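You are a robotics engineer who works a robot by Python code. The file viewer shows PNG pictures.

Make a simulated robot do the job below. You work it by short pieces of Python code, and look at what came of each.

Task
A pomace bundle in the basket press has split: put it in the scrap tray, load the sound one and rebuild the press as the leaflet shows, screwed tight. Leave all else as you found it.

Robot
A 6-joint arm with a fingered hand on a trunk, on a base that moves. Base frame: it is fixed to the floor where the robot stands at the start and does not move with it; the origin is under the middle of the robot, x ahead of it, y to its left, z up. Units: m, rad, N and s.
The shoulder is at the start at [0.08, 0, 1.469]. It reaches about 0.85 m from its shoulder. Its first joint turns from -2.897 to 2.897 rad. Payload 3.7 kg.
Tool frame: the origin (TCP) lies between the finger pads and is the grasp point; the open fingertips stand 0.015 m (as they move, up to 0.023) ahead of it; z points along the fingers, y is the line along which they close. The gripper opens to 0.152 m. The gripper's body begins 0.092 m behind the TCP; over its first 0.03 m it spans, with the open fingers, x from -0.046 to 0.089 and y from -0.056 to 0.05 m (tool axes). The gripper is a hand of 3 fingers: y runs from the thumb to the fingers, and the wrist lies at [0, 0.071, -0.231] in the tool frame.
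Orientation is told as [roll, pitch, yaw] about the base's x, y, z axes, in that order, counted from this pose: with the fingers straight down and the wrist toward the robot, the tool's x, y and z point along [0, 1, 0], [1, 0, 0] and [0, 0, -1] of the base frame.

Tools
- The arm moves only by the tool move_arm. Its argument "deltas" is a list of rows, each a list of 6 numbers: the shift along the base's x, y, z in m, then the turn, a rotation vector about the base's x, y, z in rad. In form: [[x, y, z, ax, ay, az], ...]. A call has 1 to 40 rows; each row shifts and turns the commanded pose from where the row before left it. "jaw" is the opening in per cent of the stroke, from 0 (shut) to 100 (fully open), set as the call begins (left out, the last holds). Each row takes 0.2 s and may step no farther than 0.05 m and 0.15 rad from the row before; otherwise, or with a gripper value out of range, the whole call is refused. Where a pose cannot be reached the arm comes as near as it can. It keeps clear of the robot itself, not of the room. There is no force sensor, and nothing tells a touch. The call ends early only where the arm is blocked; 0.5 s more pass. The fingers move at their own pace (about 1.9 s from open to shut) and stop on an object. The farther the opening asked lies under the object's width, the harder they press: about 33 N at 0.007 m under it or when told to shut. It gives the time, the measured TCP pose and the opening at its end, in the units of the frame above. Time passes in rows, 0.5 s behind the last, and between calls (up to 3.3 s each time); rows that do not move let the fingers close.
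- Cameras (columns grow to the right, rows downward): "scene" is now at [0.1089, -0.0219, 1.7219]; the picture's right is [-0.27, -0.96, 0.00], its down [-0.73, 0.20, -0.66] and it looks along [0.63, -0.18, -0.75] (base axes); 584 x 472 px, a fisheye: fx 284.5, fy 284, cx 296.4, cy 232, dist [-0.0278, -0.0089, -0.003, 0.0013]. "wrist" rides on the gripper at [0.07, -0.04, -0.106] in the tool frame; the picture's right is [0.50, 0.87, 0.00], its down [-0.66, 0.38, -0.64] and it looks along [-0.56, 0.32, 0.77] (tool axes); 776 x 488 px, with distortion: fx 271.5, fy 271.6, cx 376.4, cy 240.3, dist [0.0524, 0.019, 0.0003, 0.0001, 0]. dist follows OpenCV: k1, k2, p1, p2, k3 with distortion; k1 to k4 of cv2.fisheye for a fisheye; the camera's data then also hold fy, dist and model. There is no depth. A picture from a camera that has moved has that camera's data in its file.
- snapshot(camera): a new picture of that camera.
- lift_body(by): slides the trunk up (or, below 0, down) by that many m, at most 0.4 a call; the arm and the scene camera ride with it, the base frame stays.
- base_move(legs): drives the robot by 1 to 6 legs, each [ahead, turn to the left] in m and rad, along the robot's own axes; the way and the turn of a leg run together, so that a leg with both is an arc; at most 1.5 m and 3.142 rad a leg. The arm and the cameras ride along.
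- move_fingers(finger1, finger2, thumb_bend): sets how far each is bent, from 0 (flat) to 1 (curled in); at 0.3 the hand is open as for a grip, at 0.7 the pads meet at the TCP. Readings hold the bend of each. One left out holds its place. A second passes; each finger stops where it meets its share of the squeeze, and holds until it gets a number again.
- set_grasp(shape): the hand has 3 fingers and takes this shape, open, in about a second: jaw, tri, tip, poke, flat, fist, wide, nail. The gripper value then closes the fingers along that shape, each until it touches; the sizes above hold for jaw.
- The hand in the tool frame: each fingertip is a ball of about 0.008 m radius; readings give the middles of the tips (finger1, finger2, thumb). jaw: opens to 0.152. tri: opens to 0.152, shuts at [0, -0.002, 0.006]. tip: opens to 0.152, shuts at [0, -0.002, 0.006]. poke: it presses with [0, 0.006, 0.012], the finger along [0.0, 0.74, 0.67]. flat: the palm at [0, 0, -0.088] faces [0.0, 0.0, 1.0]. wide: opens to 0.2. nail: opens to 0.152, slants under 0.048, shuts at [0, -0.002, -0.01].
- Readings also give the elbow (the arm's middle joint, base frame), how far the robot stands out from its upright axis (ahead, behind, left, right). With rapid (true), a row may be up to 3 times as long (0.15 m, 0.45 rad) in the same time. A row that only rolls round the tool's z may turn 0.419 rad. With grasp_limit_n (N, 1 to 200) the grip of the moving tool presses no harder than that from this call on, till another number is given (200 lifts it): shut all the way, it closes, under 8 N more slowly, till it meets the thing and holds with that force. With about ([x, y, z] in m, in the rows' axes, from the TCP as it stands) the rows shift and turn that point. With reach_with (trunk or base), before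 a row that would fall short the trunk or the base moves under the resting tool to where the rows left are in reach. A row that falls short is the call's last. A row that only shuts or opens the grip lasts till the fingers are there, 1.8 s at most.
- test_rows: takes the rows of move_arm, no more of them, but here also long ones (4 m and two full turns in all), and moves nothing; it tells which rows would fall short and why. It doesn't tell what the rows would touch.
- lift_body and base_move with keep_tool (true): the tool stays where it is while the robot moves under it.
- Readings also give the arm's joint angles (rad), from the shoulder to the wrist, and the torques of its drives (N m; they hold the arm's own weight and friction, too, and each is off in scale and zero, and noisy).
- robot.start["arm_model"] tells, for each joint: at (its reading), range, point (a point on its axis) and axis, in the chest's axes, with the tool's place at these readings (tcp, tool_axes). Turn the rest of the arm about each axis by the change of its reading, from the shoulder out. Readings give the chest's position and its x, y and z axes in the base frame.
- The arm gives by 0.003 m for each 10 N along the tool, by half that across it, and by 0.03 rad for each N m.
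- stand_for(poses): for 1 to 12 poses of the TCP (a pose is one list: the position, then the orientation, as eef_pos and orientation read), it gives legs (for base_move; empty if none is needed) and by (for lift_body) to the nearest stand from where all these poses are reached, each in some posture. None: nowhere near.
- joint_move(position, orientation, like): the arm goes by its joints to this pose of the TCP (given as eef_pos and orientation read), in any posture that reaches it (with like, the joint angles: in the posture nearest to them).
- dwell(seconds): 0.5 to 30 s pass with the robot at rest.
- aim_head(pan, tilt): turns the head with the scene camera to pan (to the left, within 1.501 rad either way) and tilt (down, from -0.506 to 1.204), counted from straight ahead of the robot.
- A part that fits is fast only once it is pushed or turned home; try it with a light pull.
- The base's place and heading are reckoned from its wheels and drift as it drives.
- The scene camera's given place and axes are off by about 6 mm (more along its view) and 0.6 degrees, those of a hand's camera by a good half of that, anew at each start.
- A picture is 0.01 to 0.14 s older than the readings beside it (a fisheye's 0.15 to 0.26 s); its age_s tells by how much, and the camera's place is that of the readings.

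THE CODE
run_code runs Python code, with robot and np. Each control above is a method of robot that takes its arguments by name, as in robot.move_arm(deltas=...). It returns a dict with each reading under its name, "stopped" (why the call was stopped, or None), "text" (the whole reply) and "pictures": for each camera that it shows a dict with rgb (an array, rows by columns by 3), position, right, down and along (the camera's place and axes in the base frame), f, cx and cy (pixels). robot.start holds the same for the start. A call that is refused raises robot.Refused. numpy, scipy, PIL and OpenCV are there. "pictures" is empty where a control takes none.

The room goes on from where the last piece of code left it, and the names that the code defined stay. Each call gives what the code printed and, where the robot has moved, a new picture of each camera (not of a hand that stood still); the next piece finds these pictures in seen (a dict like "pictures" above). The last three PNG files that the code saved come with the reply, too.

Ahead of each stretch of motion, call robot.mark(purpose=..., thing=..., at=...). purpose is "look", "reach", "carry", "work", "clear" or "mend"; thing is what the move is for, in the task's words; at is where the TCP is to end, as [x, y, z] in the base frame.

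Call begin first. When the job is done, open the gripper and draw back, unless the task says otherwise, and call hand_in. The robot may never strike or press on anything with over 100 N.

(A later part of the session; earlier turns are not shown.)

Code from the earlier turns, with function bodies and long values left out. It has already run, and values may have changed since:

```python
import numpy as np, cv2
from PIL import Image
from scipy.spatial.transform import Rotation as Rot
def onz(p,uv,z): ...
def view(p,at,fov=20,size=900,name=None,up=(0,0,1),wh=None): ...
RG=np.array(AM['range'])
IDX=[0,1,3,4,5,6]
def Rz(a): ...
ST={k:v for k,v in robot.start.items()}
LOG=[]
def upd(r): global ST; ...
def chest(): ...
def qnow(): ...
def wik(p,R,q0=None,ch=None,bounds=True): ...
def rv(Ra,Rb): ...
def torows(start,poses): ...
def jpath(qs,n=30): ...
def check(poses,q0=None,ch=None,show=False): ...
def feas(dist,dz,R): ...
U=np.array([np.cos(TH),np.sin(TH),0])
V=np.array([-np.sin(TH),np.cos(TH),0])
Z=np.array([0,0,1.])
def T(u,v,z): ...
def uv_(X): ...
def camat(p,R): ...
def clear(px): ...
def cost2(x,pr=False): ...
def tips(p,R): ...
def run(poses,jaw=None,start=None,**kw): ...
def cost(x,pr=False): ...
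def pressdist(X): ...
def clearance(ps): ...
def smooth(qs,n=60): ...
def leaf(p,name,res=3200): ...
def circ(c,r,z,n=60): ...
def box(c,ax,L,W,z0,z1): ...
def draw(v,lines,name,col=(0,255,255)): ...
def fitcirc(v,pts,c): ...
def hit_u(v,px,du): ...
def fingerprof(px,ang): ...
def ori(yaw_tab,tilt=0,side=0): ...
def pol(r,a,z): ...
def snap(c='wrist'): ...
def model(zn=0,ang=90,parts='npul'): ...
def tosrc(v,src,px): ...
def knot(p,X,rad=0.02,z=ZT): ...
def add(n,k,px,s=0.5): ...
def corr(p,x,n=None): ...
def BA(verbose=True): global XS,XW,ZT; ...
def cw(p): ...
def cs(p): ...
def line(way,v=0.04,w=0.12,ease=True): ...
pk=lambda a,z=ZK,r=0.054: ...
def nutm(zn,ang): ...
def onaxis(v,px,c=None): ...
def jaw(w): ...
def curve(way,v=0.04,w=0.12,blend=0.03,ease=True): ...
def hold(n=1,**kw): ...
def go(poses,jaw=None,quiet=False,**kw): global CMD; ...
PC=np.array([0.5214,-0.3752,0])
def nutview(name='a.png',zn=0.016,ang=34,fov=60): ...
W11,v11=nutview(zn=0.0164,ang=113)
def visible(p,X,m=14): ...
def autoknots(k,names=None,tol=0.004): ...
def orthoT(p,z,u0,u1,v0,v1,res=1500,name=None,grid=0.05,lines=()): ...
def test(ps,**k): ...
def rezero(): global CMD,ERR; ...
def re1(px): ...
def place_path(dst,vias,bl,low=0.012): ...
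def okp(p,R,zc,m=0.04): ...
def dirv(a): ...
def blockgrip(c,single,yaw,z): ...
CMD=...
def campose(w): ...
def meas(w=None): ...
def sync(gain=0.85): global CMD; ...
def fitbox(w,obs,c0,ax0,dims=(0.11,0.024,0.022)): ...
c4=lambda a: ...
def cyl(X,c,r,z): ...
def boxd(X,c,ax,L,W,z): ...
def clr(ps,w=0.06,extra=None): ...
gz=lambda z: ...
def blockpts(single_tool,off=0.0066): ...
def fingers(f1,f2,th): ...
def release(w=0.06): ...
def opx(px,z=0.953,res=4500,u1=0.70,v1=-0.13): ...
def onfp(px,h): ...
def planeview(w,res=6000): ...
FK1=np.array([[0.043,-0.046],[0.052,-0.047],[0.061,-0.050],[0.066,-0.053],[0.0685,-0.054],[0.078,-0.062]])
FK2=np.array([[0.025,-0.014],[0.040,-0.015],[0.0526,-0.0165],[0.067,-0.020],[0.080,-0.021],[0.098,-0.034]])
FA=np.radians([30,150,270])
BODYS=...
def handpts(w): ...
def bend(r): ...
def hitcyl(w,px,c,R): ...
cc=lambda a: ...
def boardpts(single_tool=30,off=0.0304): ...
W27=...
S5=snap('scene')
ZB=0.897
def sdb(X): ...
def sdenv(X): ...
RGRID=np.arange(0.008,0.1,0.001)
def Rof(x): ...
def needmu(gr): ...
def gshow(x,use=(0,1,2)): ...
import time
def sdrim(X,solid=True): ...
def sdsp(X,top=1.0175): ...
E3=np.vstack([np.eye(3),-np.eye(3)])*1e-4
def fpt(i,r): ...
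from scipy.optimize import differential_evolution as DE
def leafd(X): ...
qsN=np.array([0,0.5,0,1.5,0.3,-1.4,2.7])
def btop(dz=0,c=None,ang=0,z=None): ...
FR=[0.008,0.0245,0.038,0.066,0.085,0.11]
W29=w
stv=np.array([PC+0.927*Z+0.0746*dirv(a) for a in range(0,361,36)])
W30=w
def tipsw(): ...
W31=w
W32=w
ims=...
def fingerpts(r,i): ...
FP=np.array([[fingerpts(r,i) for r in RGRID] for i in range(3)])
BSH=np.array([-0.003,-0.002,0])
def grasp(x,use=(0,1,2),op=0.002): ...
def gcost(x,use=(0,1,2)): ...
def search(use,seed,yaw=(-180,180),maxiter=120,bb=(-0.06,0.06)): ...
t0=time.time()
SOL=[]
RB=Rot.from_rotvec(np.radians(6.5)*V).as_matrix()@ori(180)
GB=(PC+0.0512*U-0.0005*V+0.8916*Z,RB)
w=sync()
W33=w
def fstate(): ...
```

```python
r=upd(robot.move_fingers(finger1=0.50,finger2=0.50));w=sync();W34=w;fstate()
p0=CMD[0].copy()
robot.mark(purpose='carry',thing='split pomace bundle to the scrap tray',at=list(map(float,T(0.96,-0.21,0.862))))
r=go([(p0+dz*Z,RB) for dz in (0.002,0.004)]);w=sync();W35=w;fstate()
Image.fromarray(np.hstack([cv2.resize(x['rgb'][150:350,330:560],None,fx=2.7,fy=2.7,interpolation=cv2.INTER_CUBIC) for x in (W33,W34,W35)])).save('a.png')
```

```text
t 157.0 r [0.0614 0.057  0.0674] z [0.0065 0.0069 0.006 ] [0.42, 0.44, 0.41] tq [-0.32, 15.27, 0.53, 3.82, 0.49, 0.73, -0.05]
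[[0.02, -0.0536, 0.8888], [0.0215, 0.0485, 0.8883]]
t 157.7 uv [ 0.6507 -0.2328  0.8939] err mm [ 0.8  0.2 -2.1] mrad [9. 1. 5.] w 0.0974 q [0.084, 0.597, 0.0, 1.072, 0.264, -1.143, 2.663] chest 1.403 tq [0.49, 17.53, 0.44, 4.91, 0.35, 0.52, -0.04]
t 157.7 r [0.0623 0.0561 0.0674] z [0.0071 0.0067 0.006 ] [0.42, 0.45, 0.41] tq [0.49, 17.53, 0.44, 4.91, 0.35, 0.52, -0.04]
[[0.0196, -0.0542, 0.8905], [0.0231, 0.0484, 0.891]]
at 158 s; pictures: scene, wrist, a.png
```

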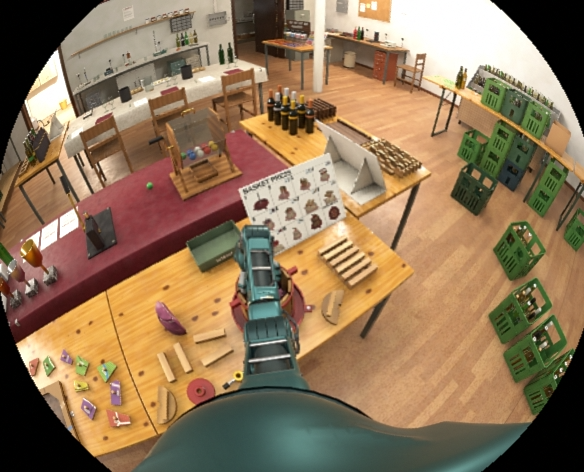

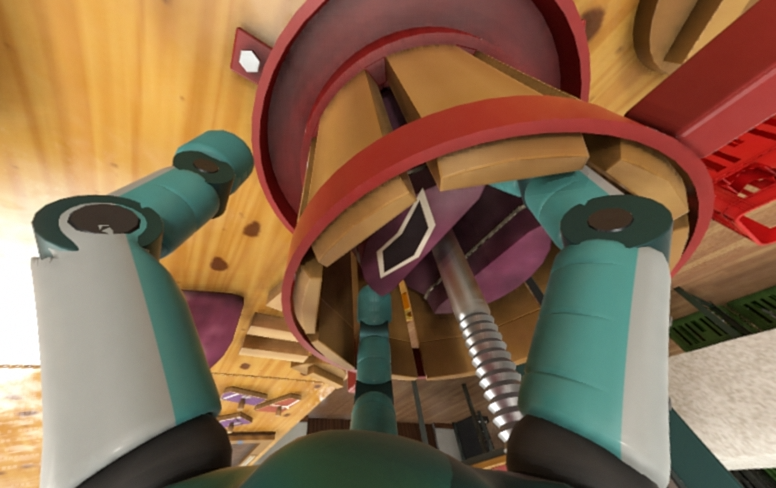

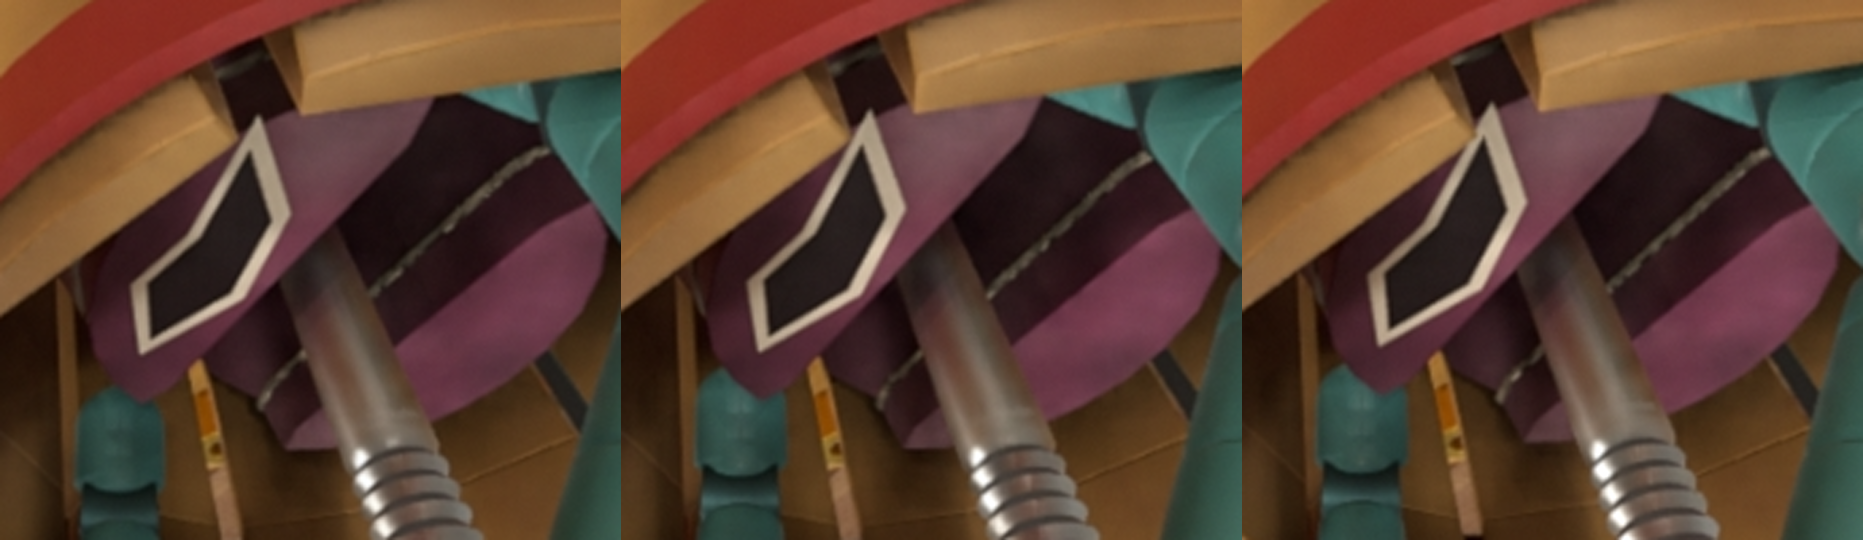

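```python
r=go([(p0+dz*Z,RB) for dz in (0.006,0.009,0.012)]);w=sync();W36=w;fstate()
Image.fromarray(np.hstack([cv2.resize(x['rgb'][150:350,330:560],None,fx=2.7,fy=2.7,interpolation=cv2.INTER_CUBIC) for x in (W34,W35,W36)])).save('a.png')
```

```text
t 159.2 uv [ 0.6495 -0.2341  0.9054] err mm [-0.7 -0.8  1.4] mrad [1. 2. 3.] w 0.0975 q [0.08, 0.593, 0.0, 1.121, 0.251, -1.183, 2.679] chest 1.403 tq [-0.45, 16.89, 0.49, 4.86, 0.16, 0.32, 0.09]
t 159.2 r [0.0623 0.0556 0.0674] z [0.0071 0.0066 0.006 ] [0.42, 0.45, 0.41] tq [-0.45, 16.89, 0.49, 4.86, 0.16, 0.32, 0.09]
[[0.0194, -0.0549, 0.9014], [0.0224, 0.0469, 0.9015]]
at 159 s; pictures: scene, wrist, a.png
```

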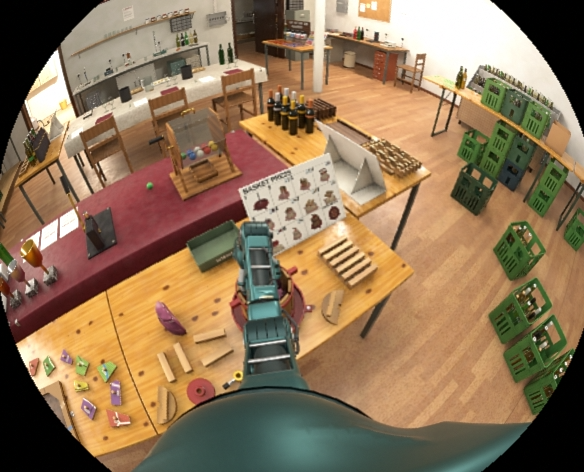

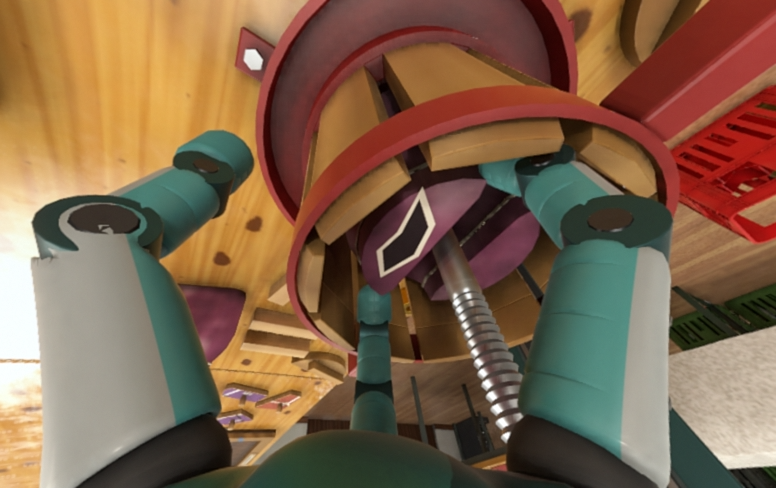

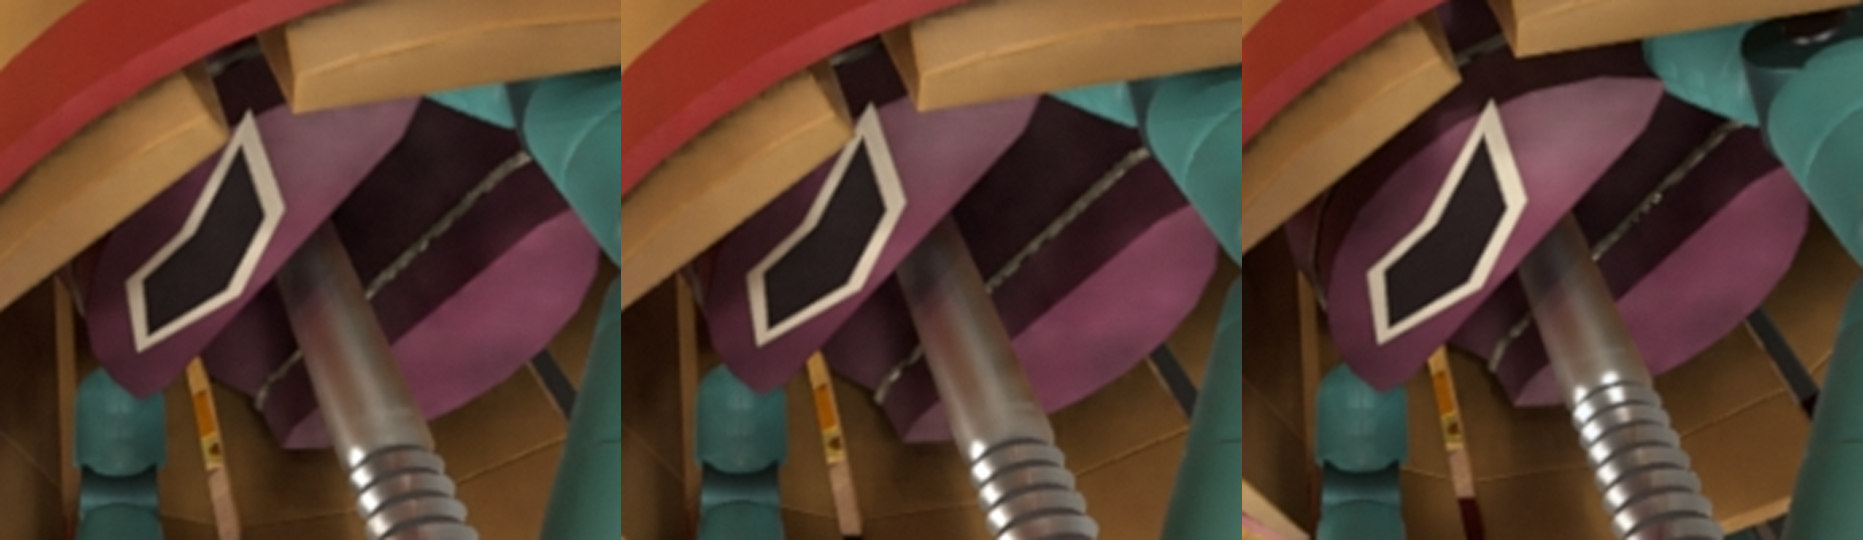

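```python
p1=CMD[0].copy();sh=0.002*U+0.003*V
r=go([(p1+dz*Z+sh*min(1,dz/0.02),RB) for dz in (0.004,0.012,0.024,0.038,0.05,0.056)]);w=sync();W37=w;fstate()
Image.fromarray(np.hstack([cv2.resize(x['rgb'][130:350,330:560],None,fx=3.5,fy=3.5,interpolation=cv2.INTER_CUBIC) for x in (W36,W37)])).save('a.png')
```

```text
t 160.8 uv [ 0.6513 -0.2311  0.9616] err mm [-0.8 -0.2  0.7] mrad [-1.  4. -5.] w 0.0975 q [0.073, 0.611, 0.0, 1.302, 0.227, -1.375, 2.742] chest 1.403 tq [-0.21, 18.12, 0.46, 4.61, 0.14, 0.4, 0.02]
t 160.8 r [0.0623 0.0556 0.0674] z [0.0071 0.0066 0.006 ] [0.42, 0.45, 0.41] tq [-0.21, 18.12, 0.46, 4.61, 0.14, 0.4, 0.02]
[[0.0199, -0.0522, 0.9574], [0.0236, 0.0496, 0.9574]]
at 161 s; pictures: scene, wrist, a.png
```

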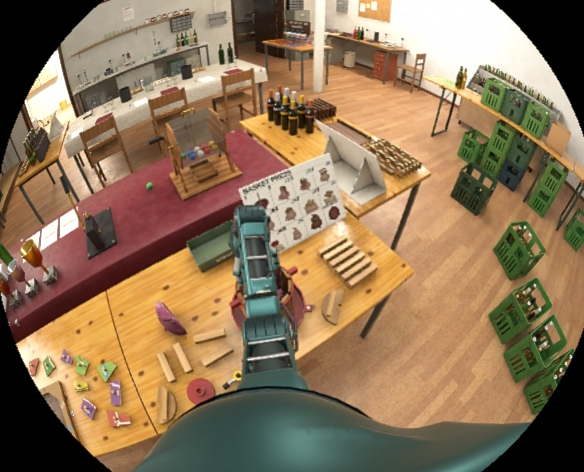

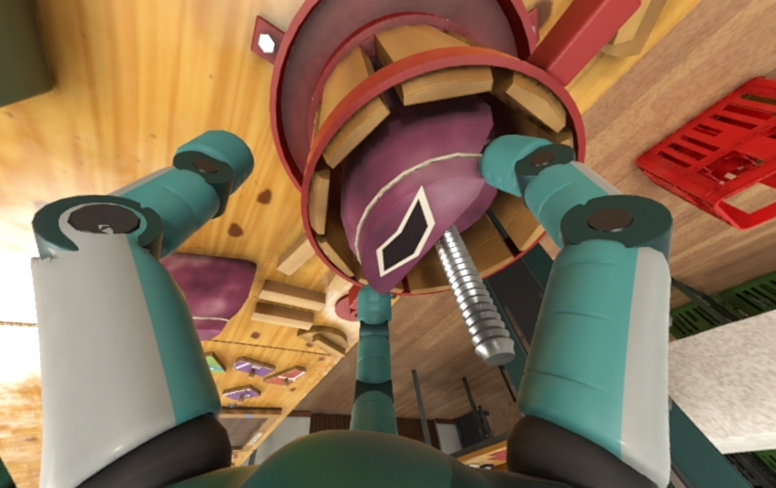

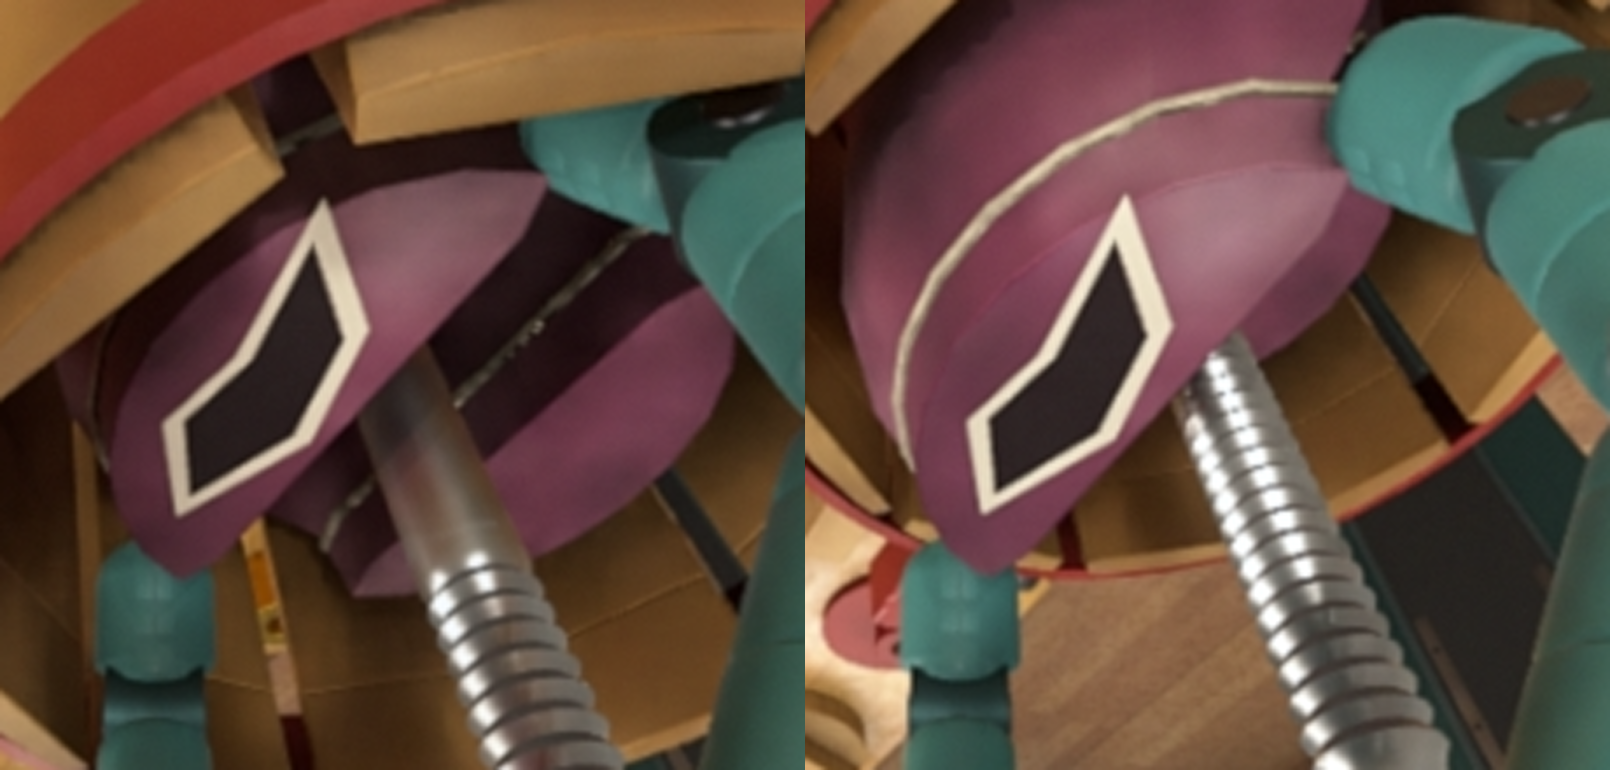

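```python
Image.fromarray(np.hstack([orthoT(x,0.79,0.84,1.08,-0.36,-0.05,2000,None,0.02) for x in (W27,cw(W11),cs(S5))])).save('a.png')
ch=chest();fw=ch[1][:,0]
def chf(adv,z): return (np.r_[(ch[0]+adv*fw)[:2],z],ch[1])
RBy=lambda y,t=6.5: Rz(np.radians(y-180))@Rot.from_rotvec(np.radians(t)*V).as_matrix()@ori(180)
for adv in (0.18,0.20,0.22):
    print('adv',adv,'axis',uv_(chf(adv,0)[0])[:2])
    for nm,p_,R_ in [('tray',T(0.96,-0.195,0.856),RBy(192)),('tray0',T(0.96,-0.195,0.856),RBy(192,0)),('trayhi',T(0.96,-0.195,0.95),RBy(192)),('sound',T(0.731,0.118,0.852),RBy(282)),('soundhi',T(0.731,0.118,0.93),RBy(282))]:
        o=[]
        for z in (1.403,1.37,1.34,1.31,1.28):
            q,e=wik(p_,R_,qsN,chf(adv,z));m=np.min(np.minimum(q-RG[:,0],RG[:,1]-q)[IDX]);o.append('%.2f/%.2f'%(m,q[3]) if e<3e-4 else '   --    ')
        print('  %8s'%nm,o)
```

```text
adv 0.18 axis [ 0.2594 -0.0673]
      tray ['   --    ', '   --    ', '   --    ', '   --    ', '   --    ']
     tray0 ['   --    ', '   --    ', '   --    ', '   --    ', '0.39/0.54']
    trayhi ['   --    ', '   --    ', '   --    ', '0.32/0.40', '0.28/0.55']
     sound ['0.49/1.19', '0.38/1.32', '0.29/1.42', '0.21/1.50', '0.13/1.57']
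   soundhi ['0.25/1.46', '0.16/1.54', '0.08/1.61', '0.00/1.66', '   --    ']
adv 0.2 axis [ 0.2782 -0.0741]
      tray ['   --    ', '   --    ', '   --    ', '   --    ', '0.33/0.49']
     tray0 ['   --    ', '   --    ', '0.41/0.44', '0.37/0.69', '0.33/0.83']
    trayhi ['   --    ', '0.32/0.52', '0.29/0.68', '0.26/0.77', '0.24/0.84']
     sound ['0.48/1.28', '0.37/1.40', '0.29/1.49', '0.20/1.57', '0.12/1.64']
   soundhi ['0.24/1.53', '0.15/1.62', '0.07/1.68', '   --    ', '   --    ']
adv 0.22 axis [ 0.297 -0.081]
      tray ['   --    ', '   --    ', '0.34/0.38', '0.31/0.66', '0.28/0.80']
     tray0 ['   --    ', '0.45/0.55', '0.37/0.77', '0.33/0.91', '0.29/1.01']
    trayhi ['0.31/0.66', '0.27/0.81', '0.25/0.91', '0.23/0.98', '0.21/1.03']
     sound ['0.47/1.35', '0.37/1.47', '0.28/1.56', '0.19/1.64', '0.11/1.71']
   soundhi ['0.24/1.60', '0.14/1.68', '0.06/1.74', '   --    ', '   --    ']
at 161 s; pictures: a.png
```

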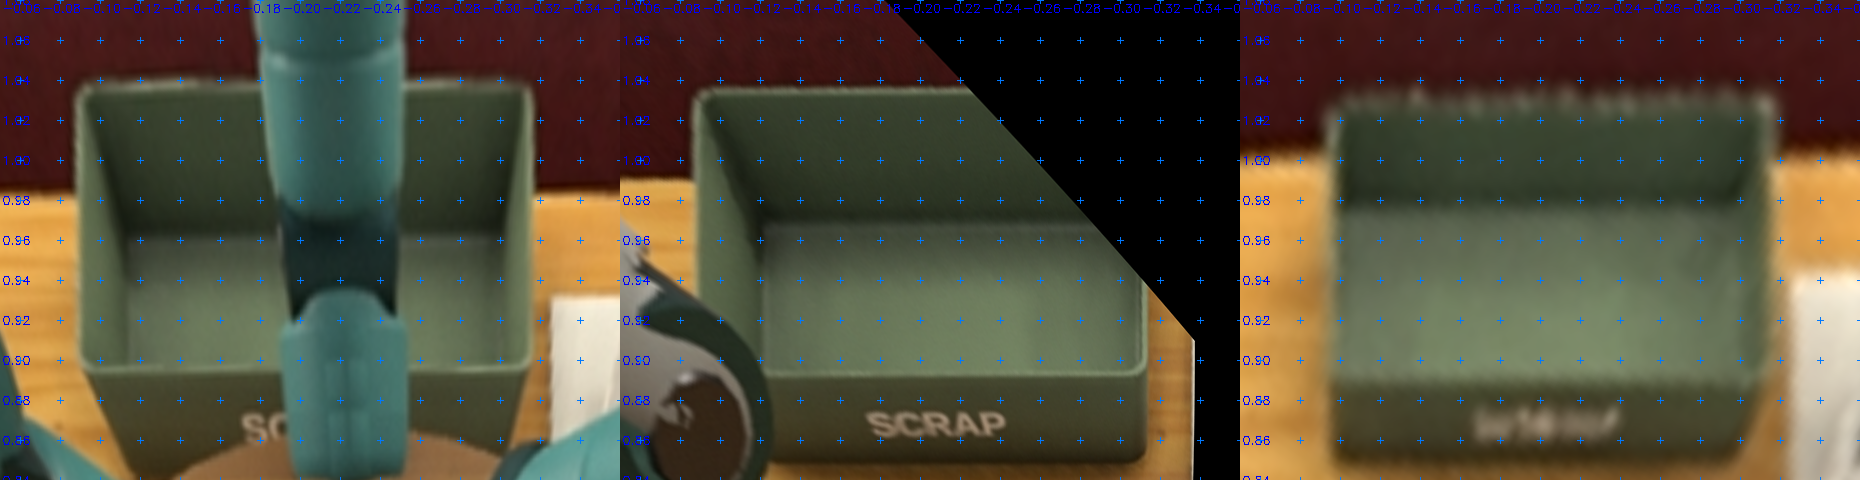

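```python
ch=chest()
for z in (0.15,0.25): print((onz(cw(W11),[(548,157),(608,72)],z)-ch[0])@ch[1])
p1=CMD[0].copy()
ps=curve([CMD,(p1+0.098*Z+0.003*U,RB),(p1+0.105*Z+0.035*U+0.02*V,RBy(183)),(T(0.70,-0.125,1.065),RBy(190,4))],0.022,0.08,[0.012,0.02])
print(np.array([uv_(p-PC) for p,R in ps]).round(3).tolist())
if test(ps):
    r=go(ps);w=sync();W38=w;fstate()
    Image.fromarray(np.hstack([cv2.resize(x['rgb'][60:350,300:560],None,fx=3,fy=3,interpolation=cv2.INTER_CUBIC) for x in (W37,W38)])).save('a.png')
```

```text
[[-0.137   0.1449 -1.2529]
 [-0.1391 -0.1154 -1.2529]]
[[-0.0649  0.1182 -1.1529]
 [-0.0668 -0.1157 -1.1529]]
[[0.052, 0.001, 0.972], [0.053, 0.001, 0.993], [0.054, 0.001, 1.015], [0.054, 0.001, 1.037], [0.059, 0.004, 1.058], [0.076, 0.015, 1.063], [0.088, 0.033, 1.065], [0.092, 0.054, 1.065], [0.096, 0.075, 1.065], [0.1, 0.097, 1.065], [0.101, 0.108, 1.065]]
11 rows; every row is in reach | q end [-0.14  0.75  0.    1.44  0.22 -1.6   2.83] ikerr 0.0000 margin 0.169
t 164.0 uv [ 0.6991 -0.1231  1.0648] err mm [-0.4  2.1 -0.2] mrad [ 2.  1. -1.] w 0.0811 q [-0.14, 0.747, 0.0, 1.449, 0.222, -1.602, 2.838] chest 1.404 tq [0.21, 16.58, 0.53, 3.15, 0.2, 0.56, -0.04]
t 164.0 r [0.043  0.0345 0.0674] z [0.0059 0.0048 0.006 ] [0.52, 0.57, 0.41] tq [0.21, 16.58, 0.53, 3.15, 0.2, 0.56, -0.04]
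[[0.0857, 0.0685, 1.0609], [0.0784, 0.1357, 1.0619]]
at 164 s; pictures: scene, wrist, a.png
```

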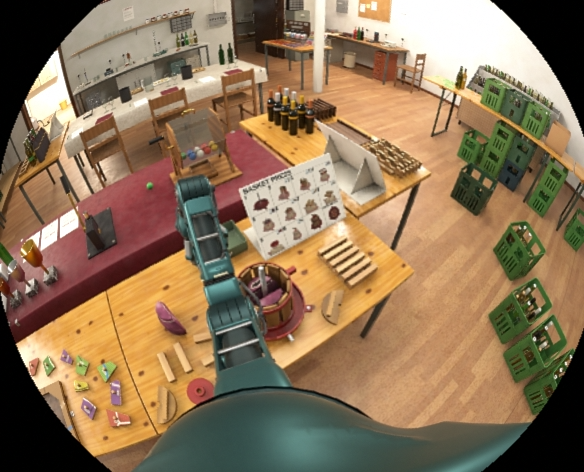

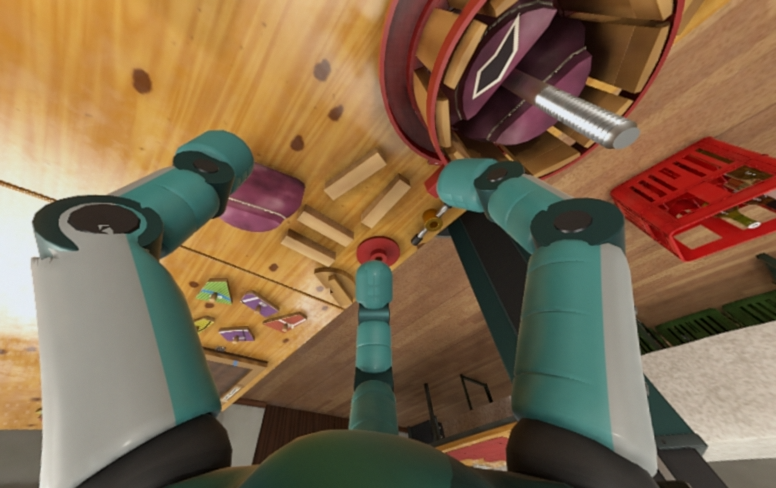

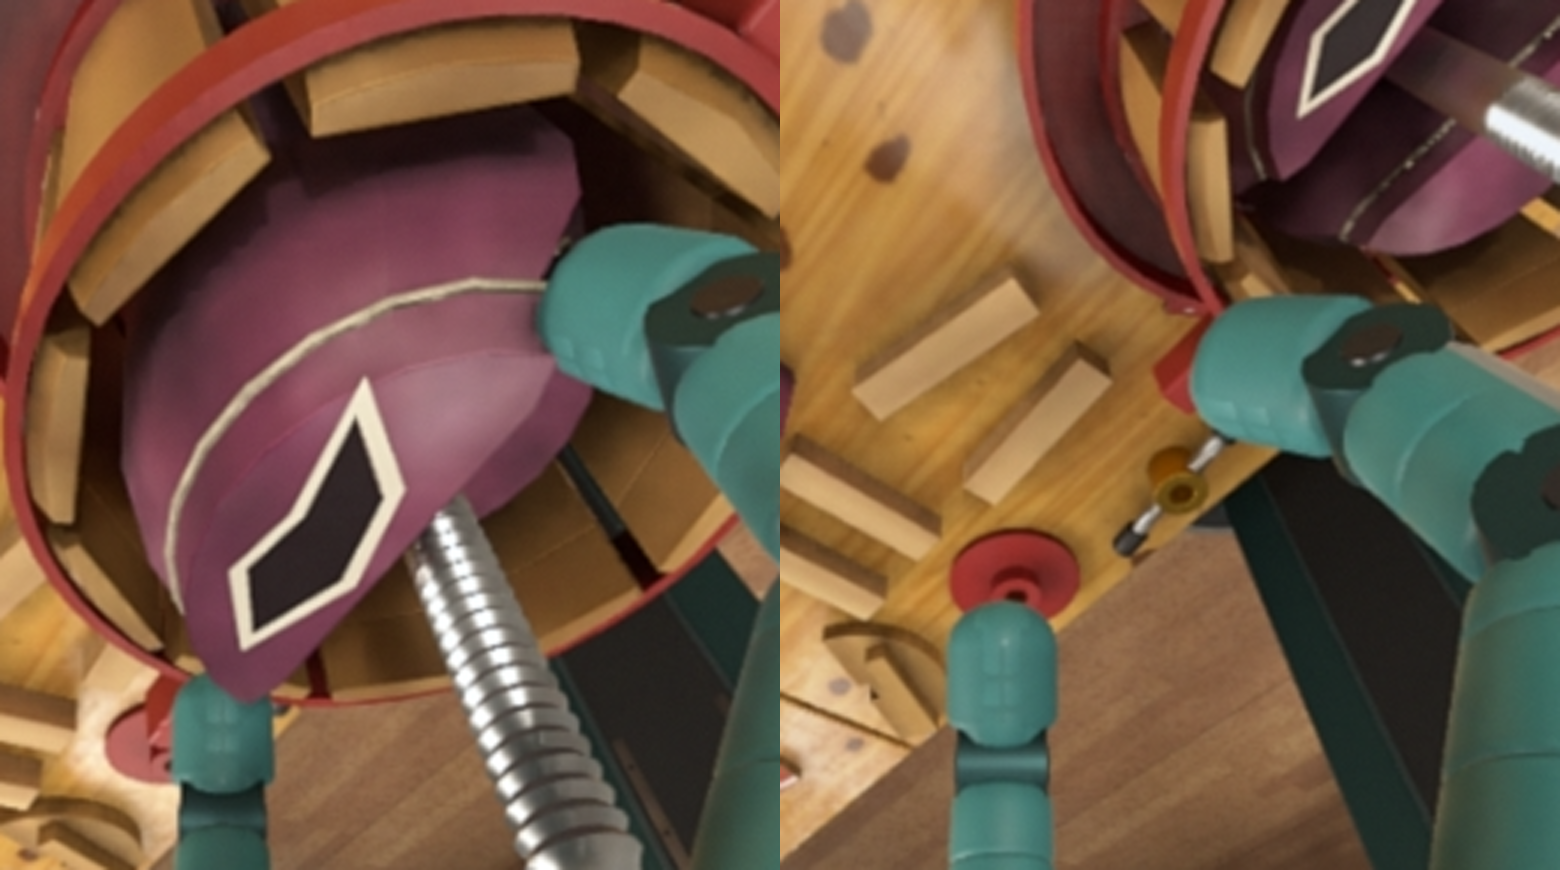

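```python
S6=snap('scene')
a=(255*(orthoT(W38,0.897,0.51,0.69,-0.32,-0.14,4500,None,0,[btop(),btop(ang=180)])/255.)**0.65).astype(np.uint8)
b=(255*(orthoT(W38,0.927,0.51,0.69,-0.32,-0.14,4500,None,0,[stv,circ(PC,0.086,0.925)])/255.)**0.65).astype(np.uint8)
Image.fromarray(np.hstack([a,b])).save('a.png')
Image.fromarray(np.hstack([view(cs(x),PC+0.88*Z,18,800)['rgb'] for x in (S5,S6)])).save('b.png')
```

```text
at 164 s; pictures: a.png, b.png
```

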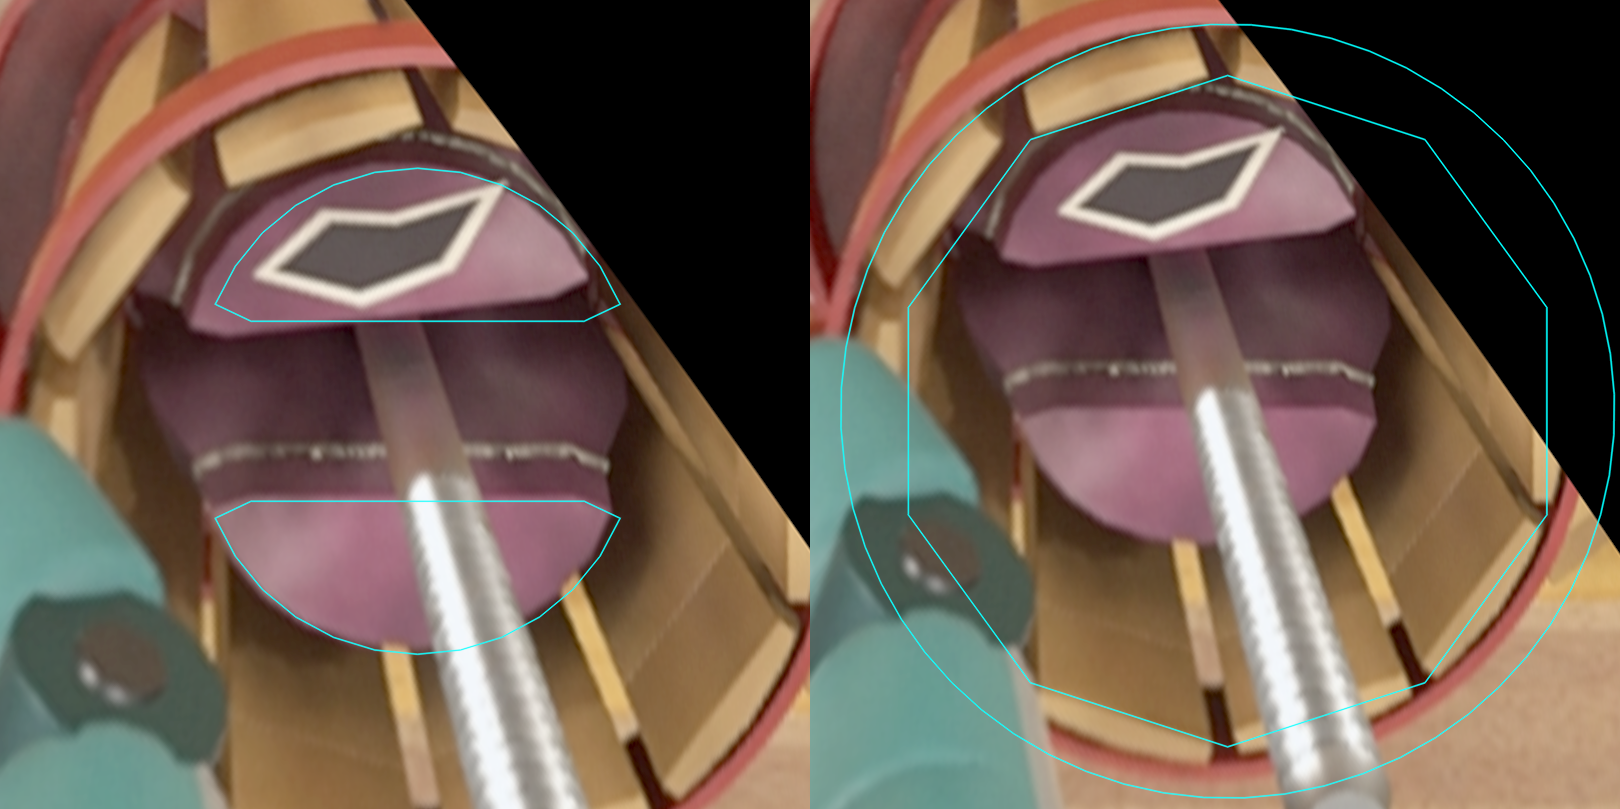

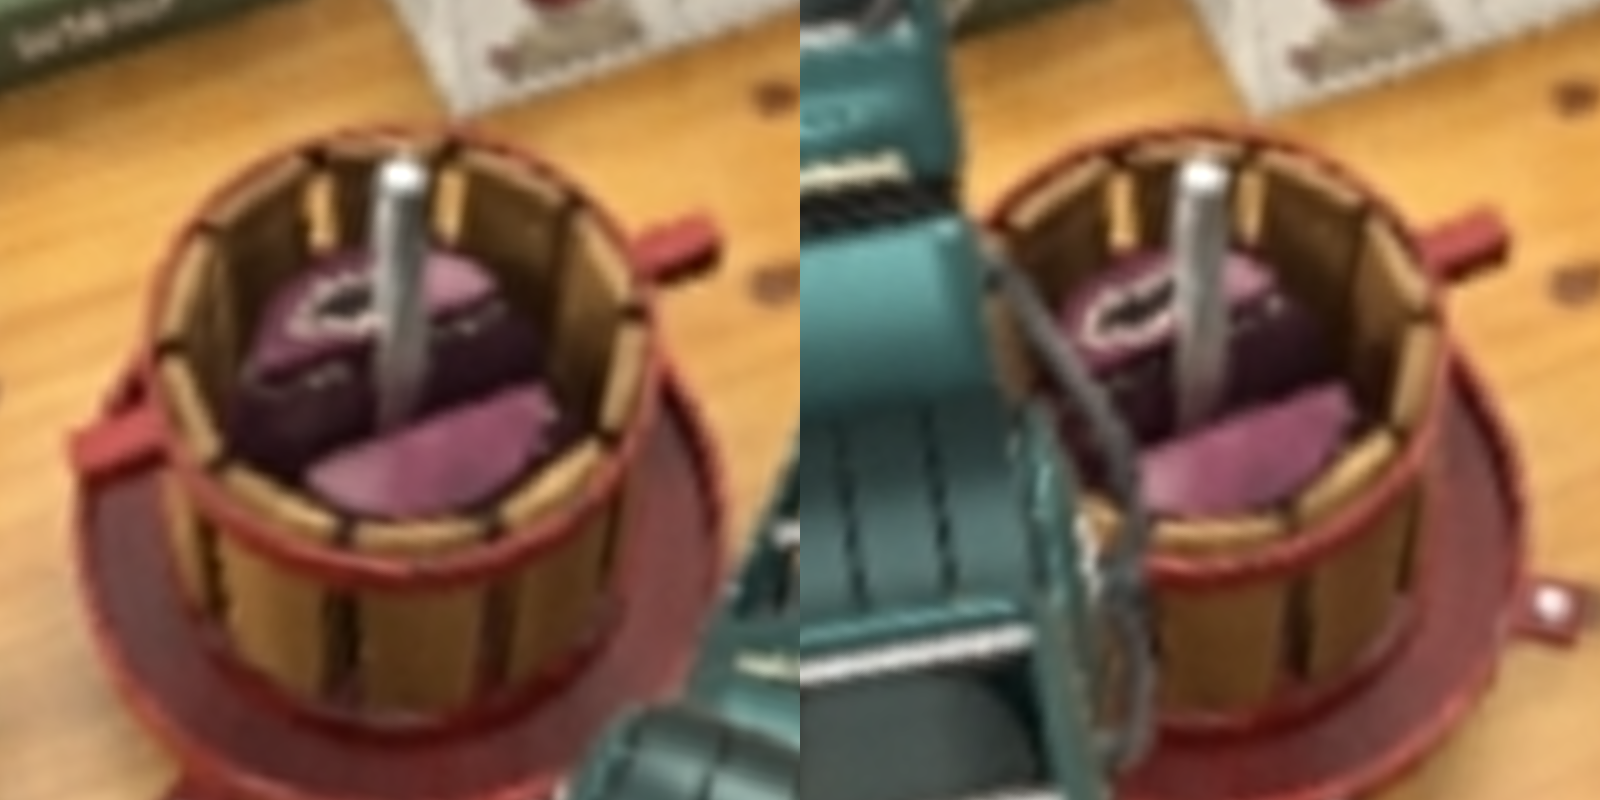

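```python
robot.mark(purpose='mend',thing='split pomace bundle: shape the hand for a safer grip',at=list(map(float,CMD[0])))
r=upd(robot.move_fingers(finger1=0.0,finger2=0.15,thumb_bend=0.3));print(ST['time_s'],ST['fingertips'],ST['bend'])
w=sync();W39=w
Image.fromarray(planeview(w)).save('a.png')
```

```text
165.3 [[0.0901, 0.0519, -0.0059], [-0.0791, 0.0467, 0.0007], [0.0007, -0.0853, 0.0062]] [0.14, 0.25, 0.28]
at 165 s; pictures: scene, wrist, a.png
```

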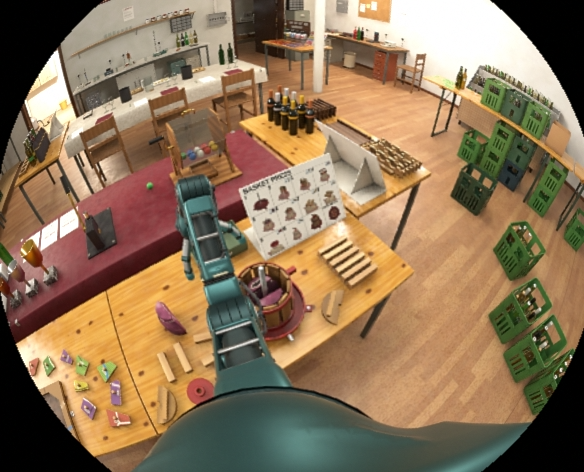

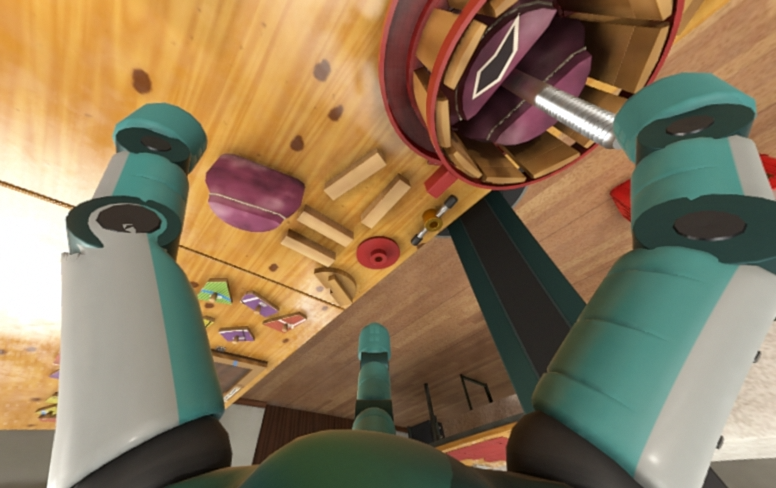

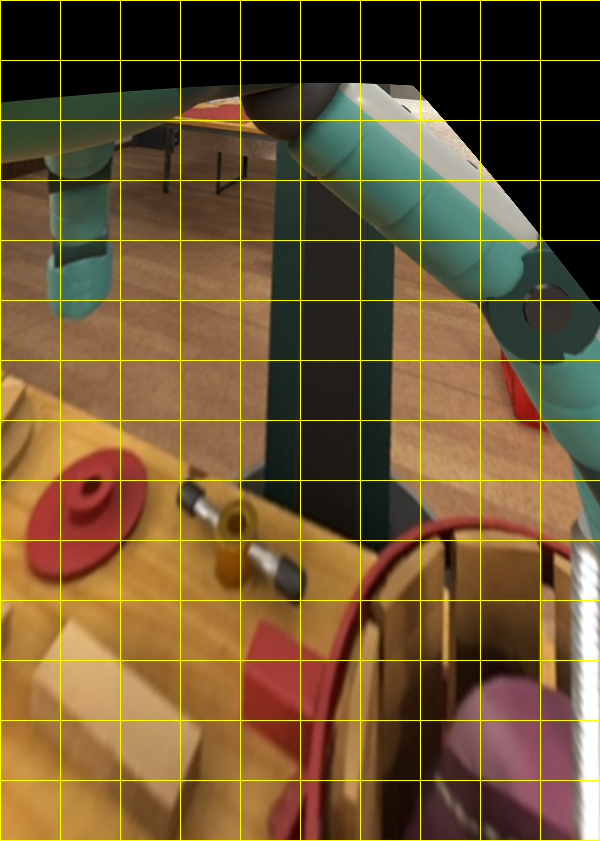

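```python
import inspect
s=snap('scene');w=snap('wrist')
Image.fromarray(cv2.resize(s['rgb'],None,fx=2,fy=2,interpolation=cv2.INTER_CUBIC)).save('s.png')
Image.fromarray(cv2.resize(w['rgb'],None,fx=1.6,fy=1.6,interpolation=cv2.INTER_CUBIC)).save('w.png')
view(cs(s),PC+np.r_[0,0,0.89] if len(PC)==3 else np.r_[PC,0.89],fov=20,size=900,name='sv.png')
print(PC,ST['text'])
print(robot.start['text'][:3000])
```

```text
[ 0.5214 -0.3752  0.    ] time_s: 165.3
eef_pos: [0.6459, -0.2943, 1.0646]
orientation: [-0.002, -0.071, 3.062]
grip_width: 0.1489
shape: fingers
bend: [0.14, 0.25, 0.28]
fingertips: [[0.0901, 0.0519, -0.0059], [-0.0791, 0.0467, 0.0007], [0.0007, -0.0853, 0.0062]]
joint angles: [-0.14, 0.747, 0.0, 1.449, 0.222, -1.602, 2.838]
joint torques: [-0.17, 16.17, 0.52, 3.46, 0.17, 0.51, 0.02]
elbow: [0.3837, -0.1863, 1.1786]
trunk travel left (down, up): [-0.764, 0.076]
robot x, y, heading: [0.0846, -0.0297, -0.601]
stands out: [0.717, 0.268, 0.304, 0.304]
chest position: [0.0856, -0.0274, 1.4038]
chest axes: [[0.8253, -0.5647, -0.0001], [0.5647, 0.8253, 0.0], [0.0001, 0.0, 1.0]]
head pan, tilt: [-0.271, 0.853]
time_s: 0.0
eef_pos: [0.3266, 0.0342, 0.7967]
orientation: [0.0, 0.001, 0.0]
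grip_width: 0.1516
shape: jaw
bend: [0.3, 0.3, 0.3]
fingertips: [[0.0737, 0.0423, 0.0064], [-0.0735, 0.0416, 0.0058], [0.0002, -0.083, 0.006]]
joint angles: [-0.108, 0.127, 0.0, 1.164, 0.075, -1.984, 0.113]
joint torques: [-0.12, 7.15, 0.51, 2.62, 0.11, -0.5, 0.0]
elbow: [0.1592, 0.0075, 1.134]
trunk travel left (down, up): [-0.829, 0.011]
robot x, y, heading: [0.0014, 0.0003, 0.001]
stands out: [0.452, 0.268, 0.304, 0.304]
chest position: [-0.0006, -0.0006, 1.4688]
chest axes: [[1.0, 0.0, 0.0], [0.0, 1.0, 0.0], [0.0, 0.0, 1.0]]
head pan, tilt: [-0.271, 0.853]
at 165 s; pictures: s.png, w.png, sv.png
```

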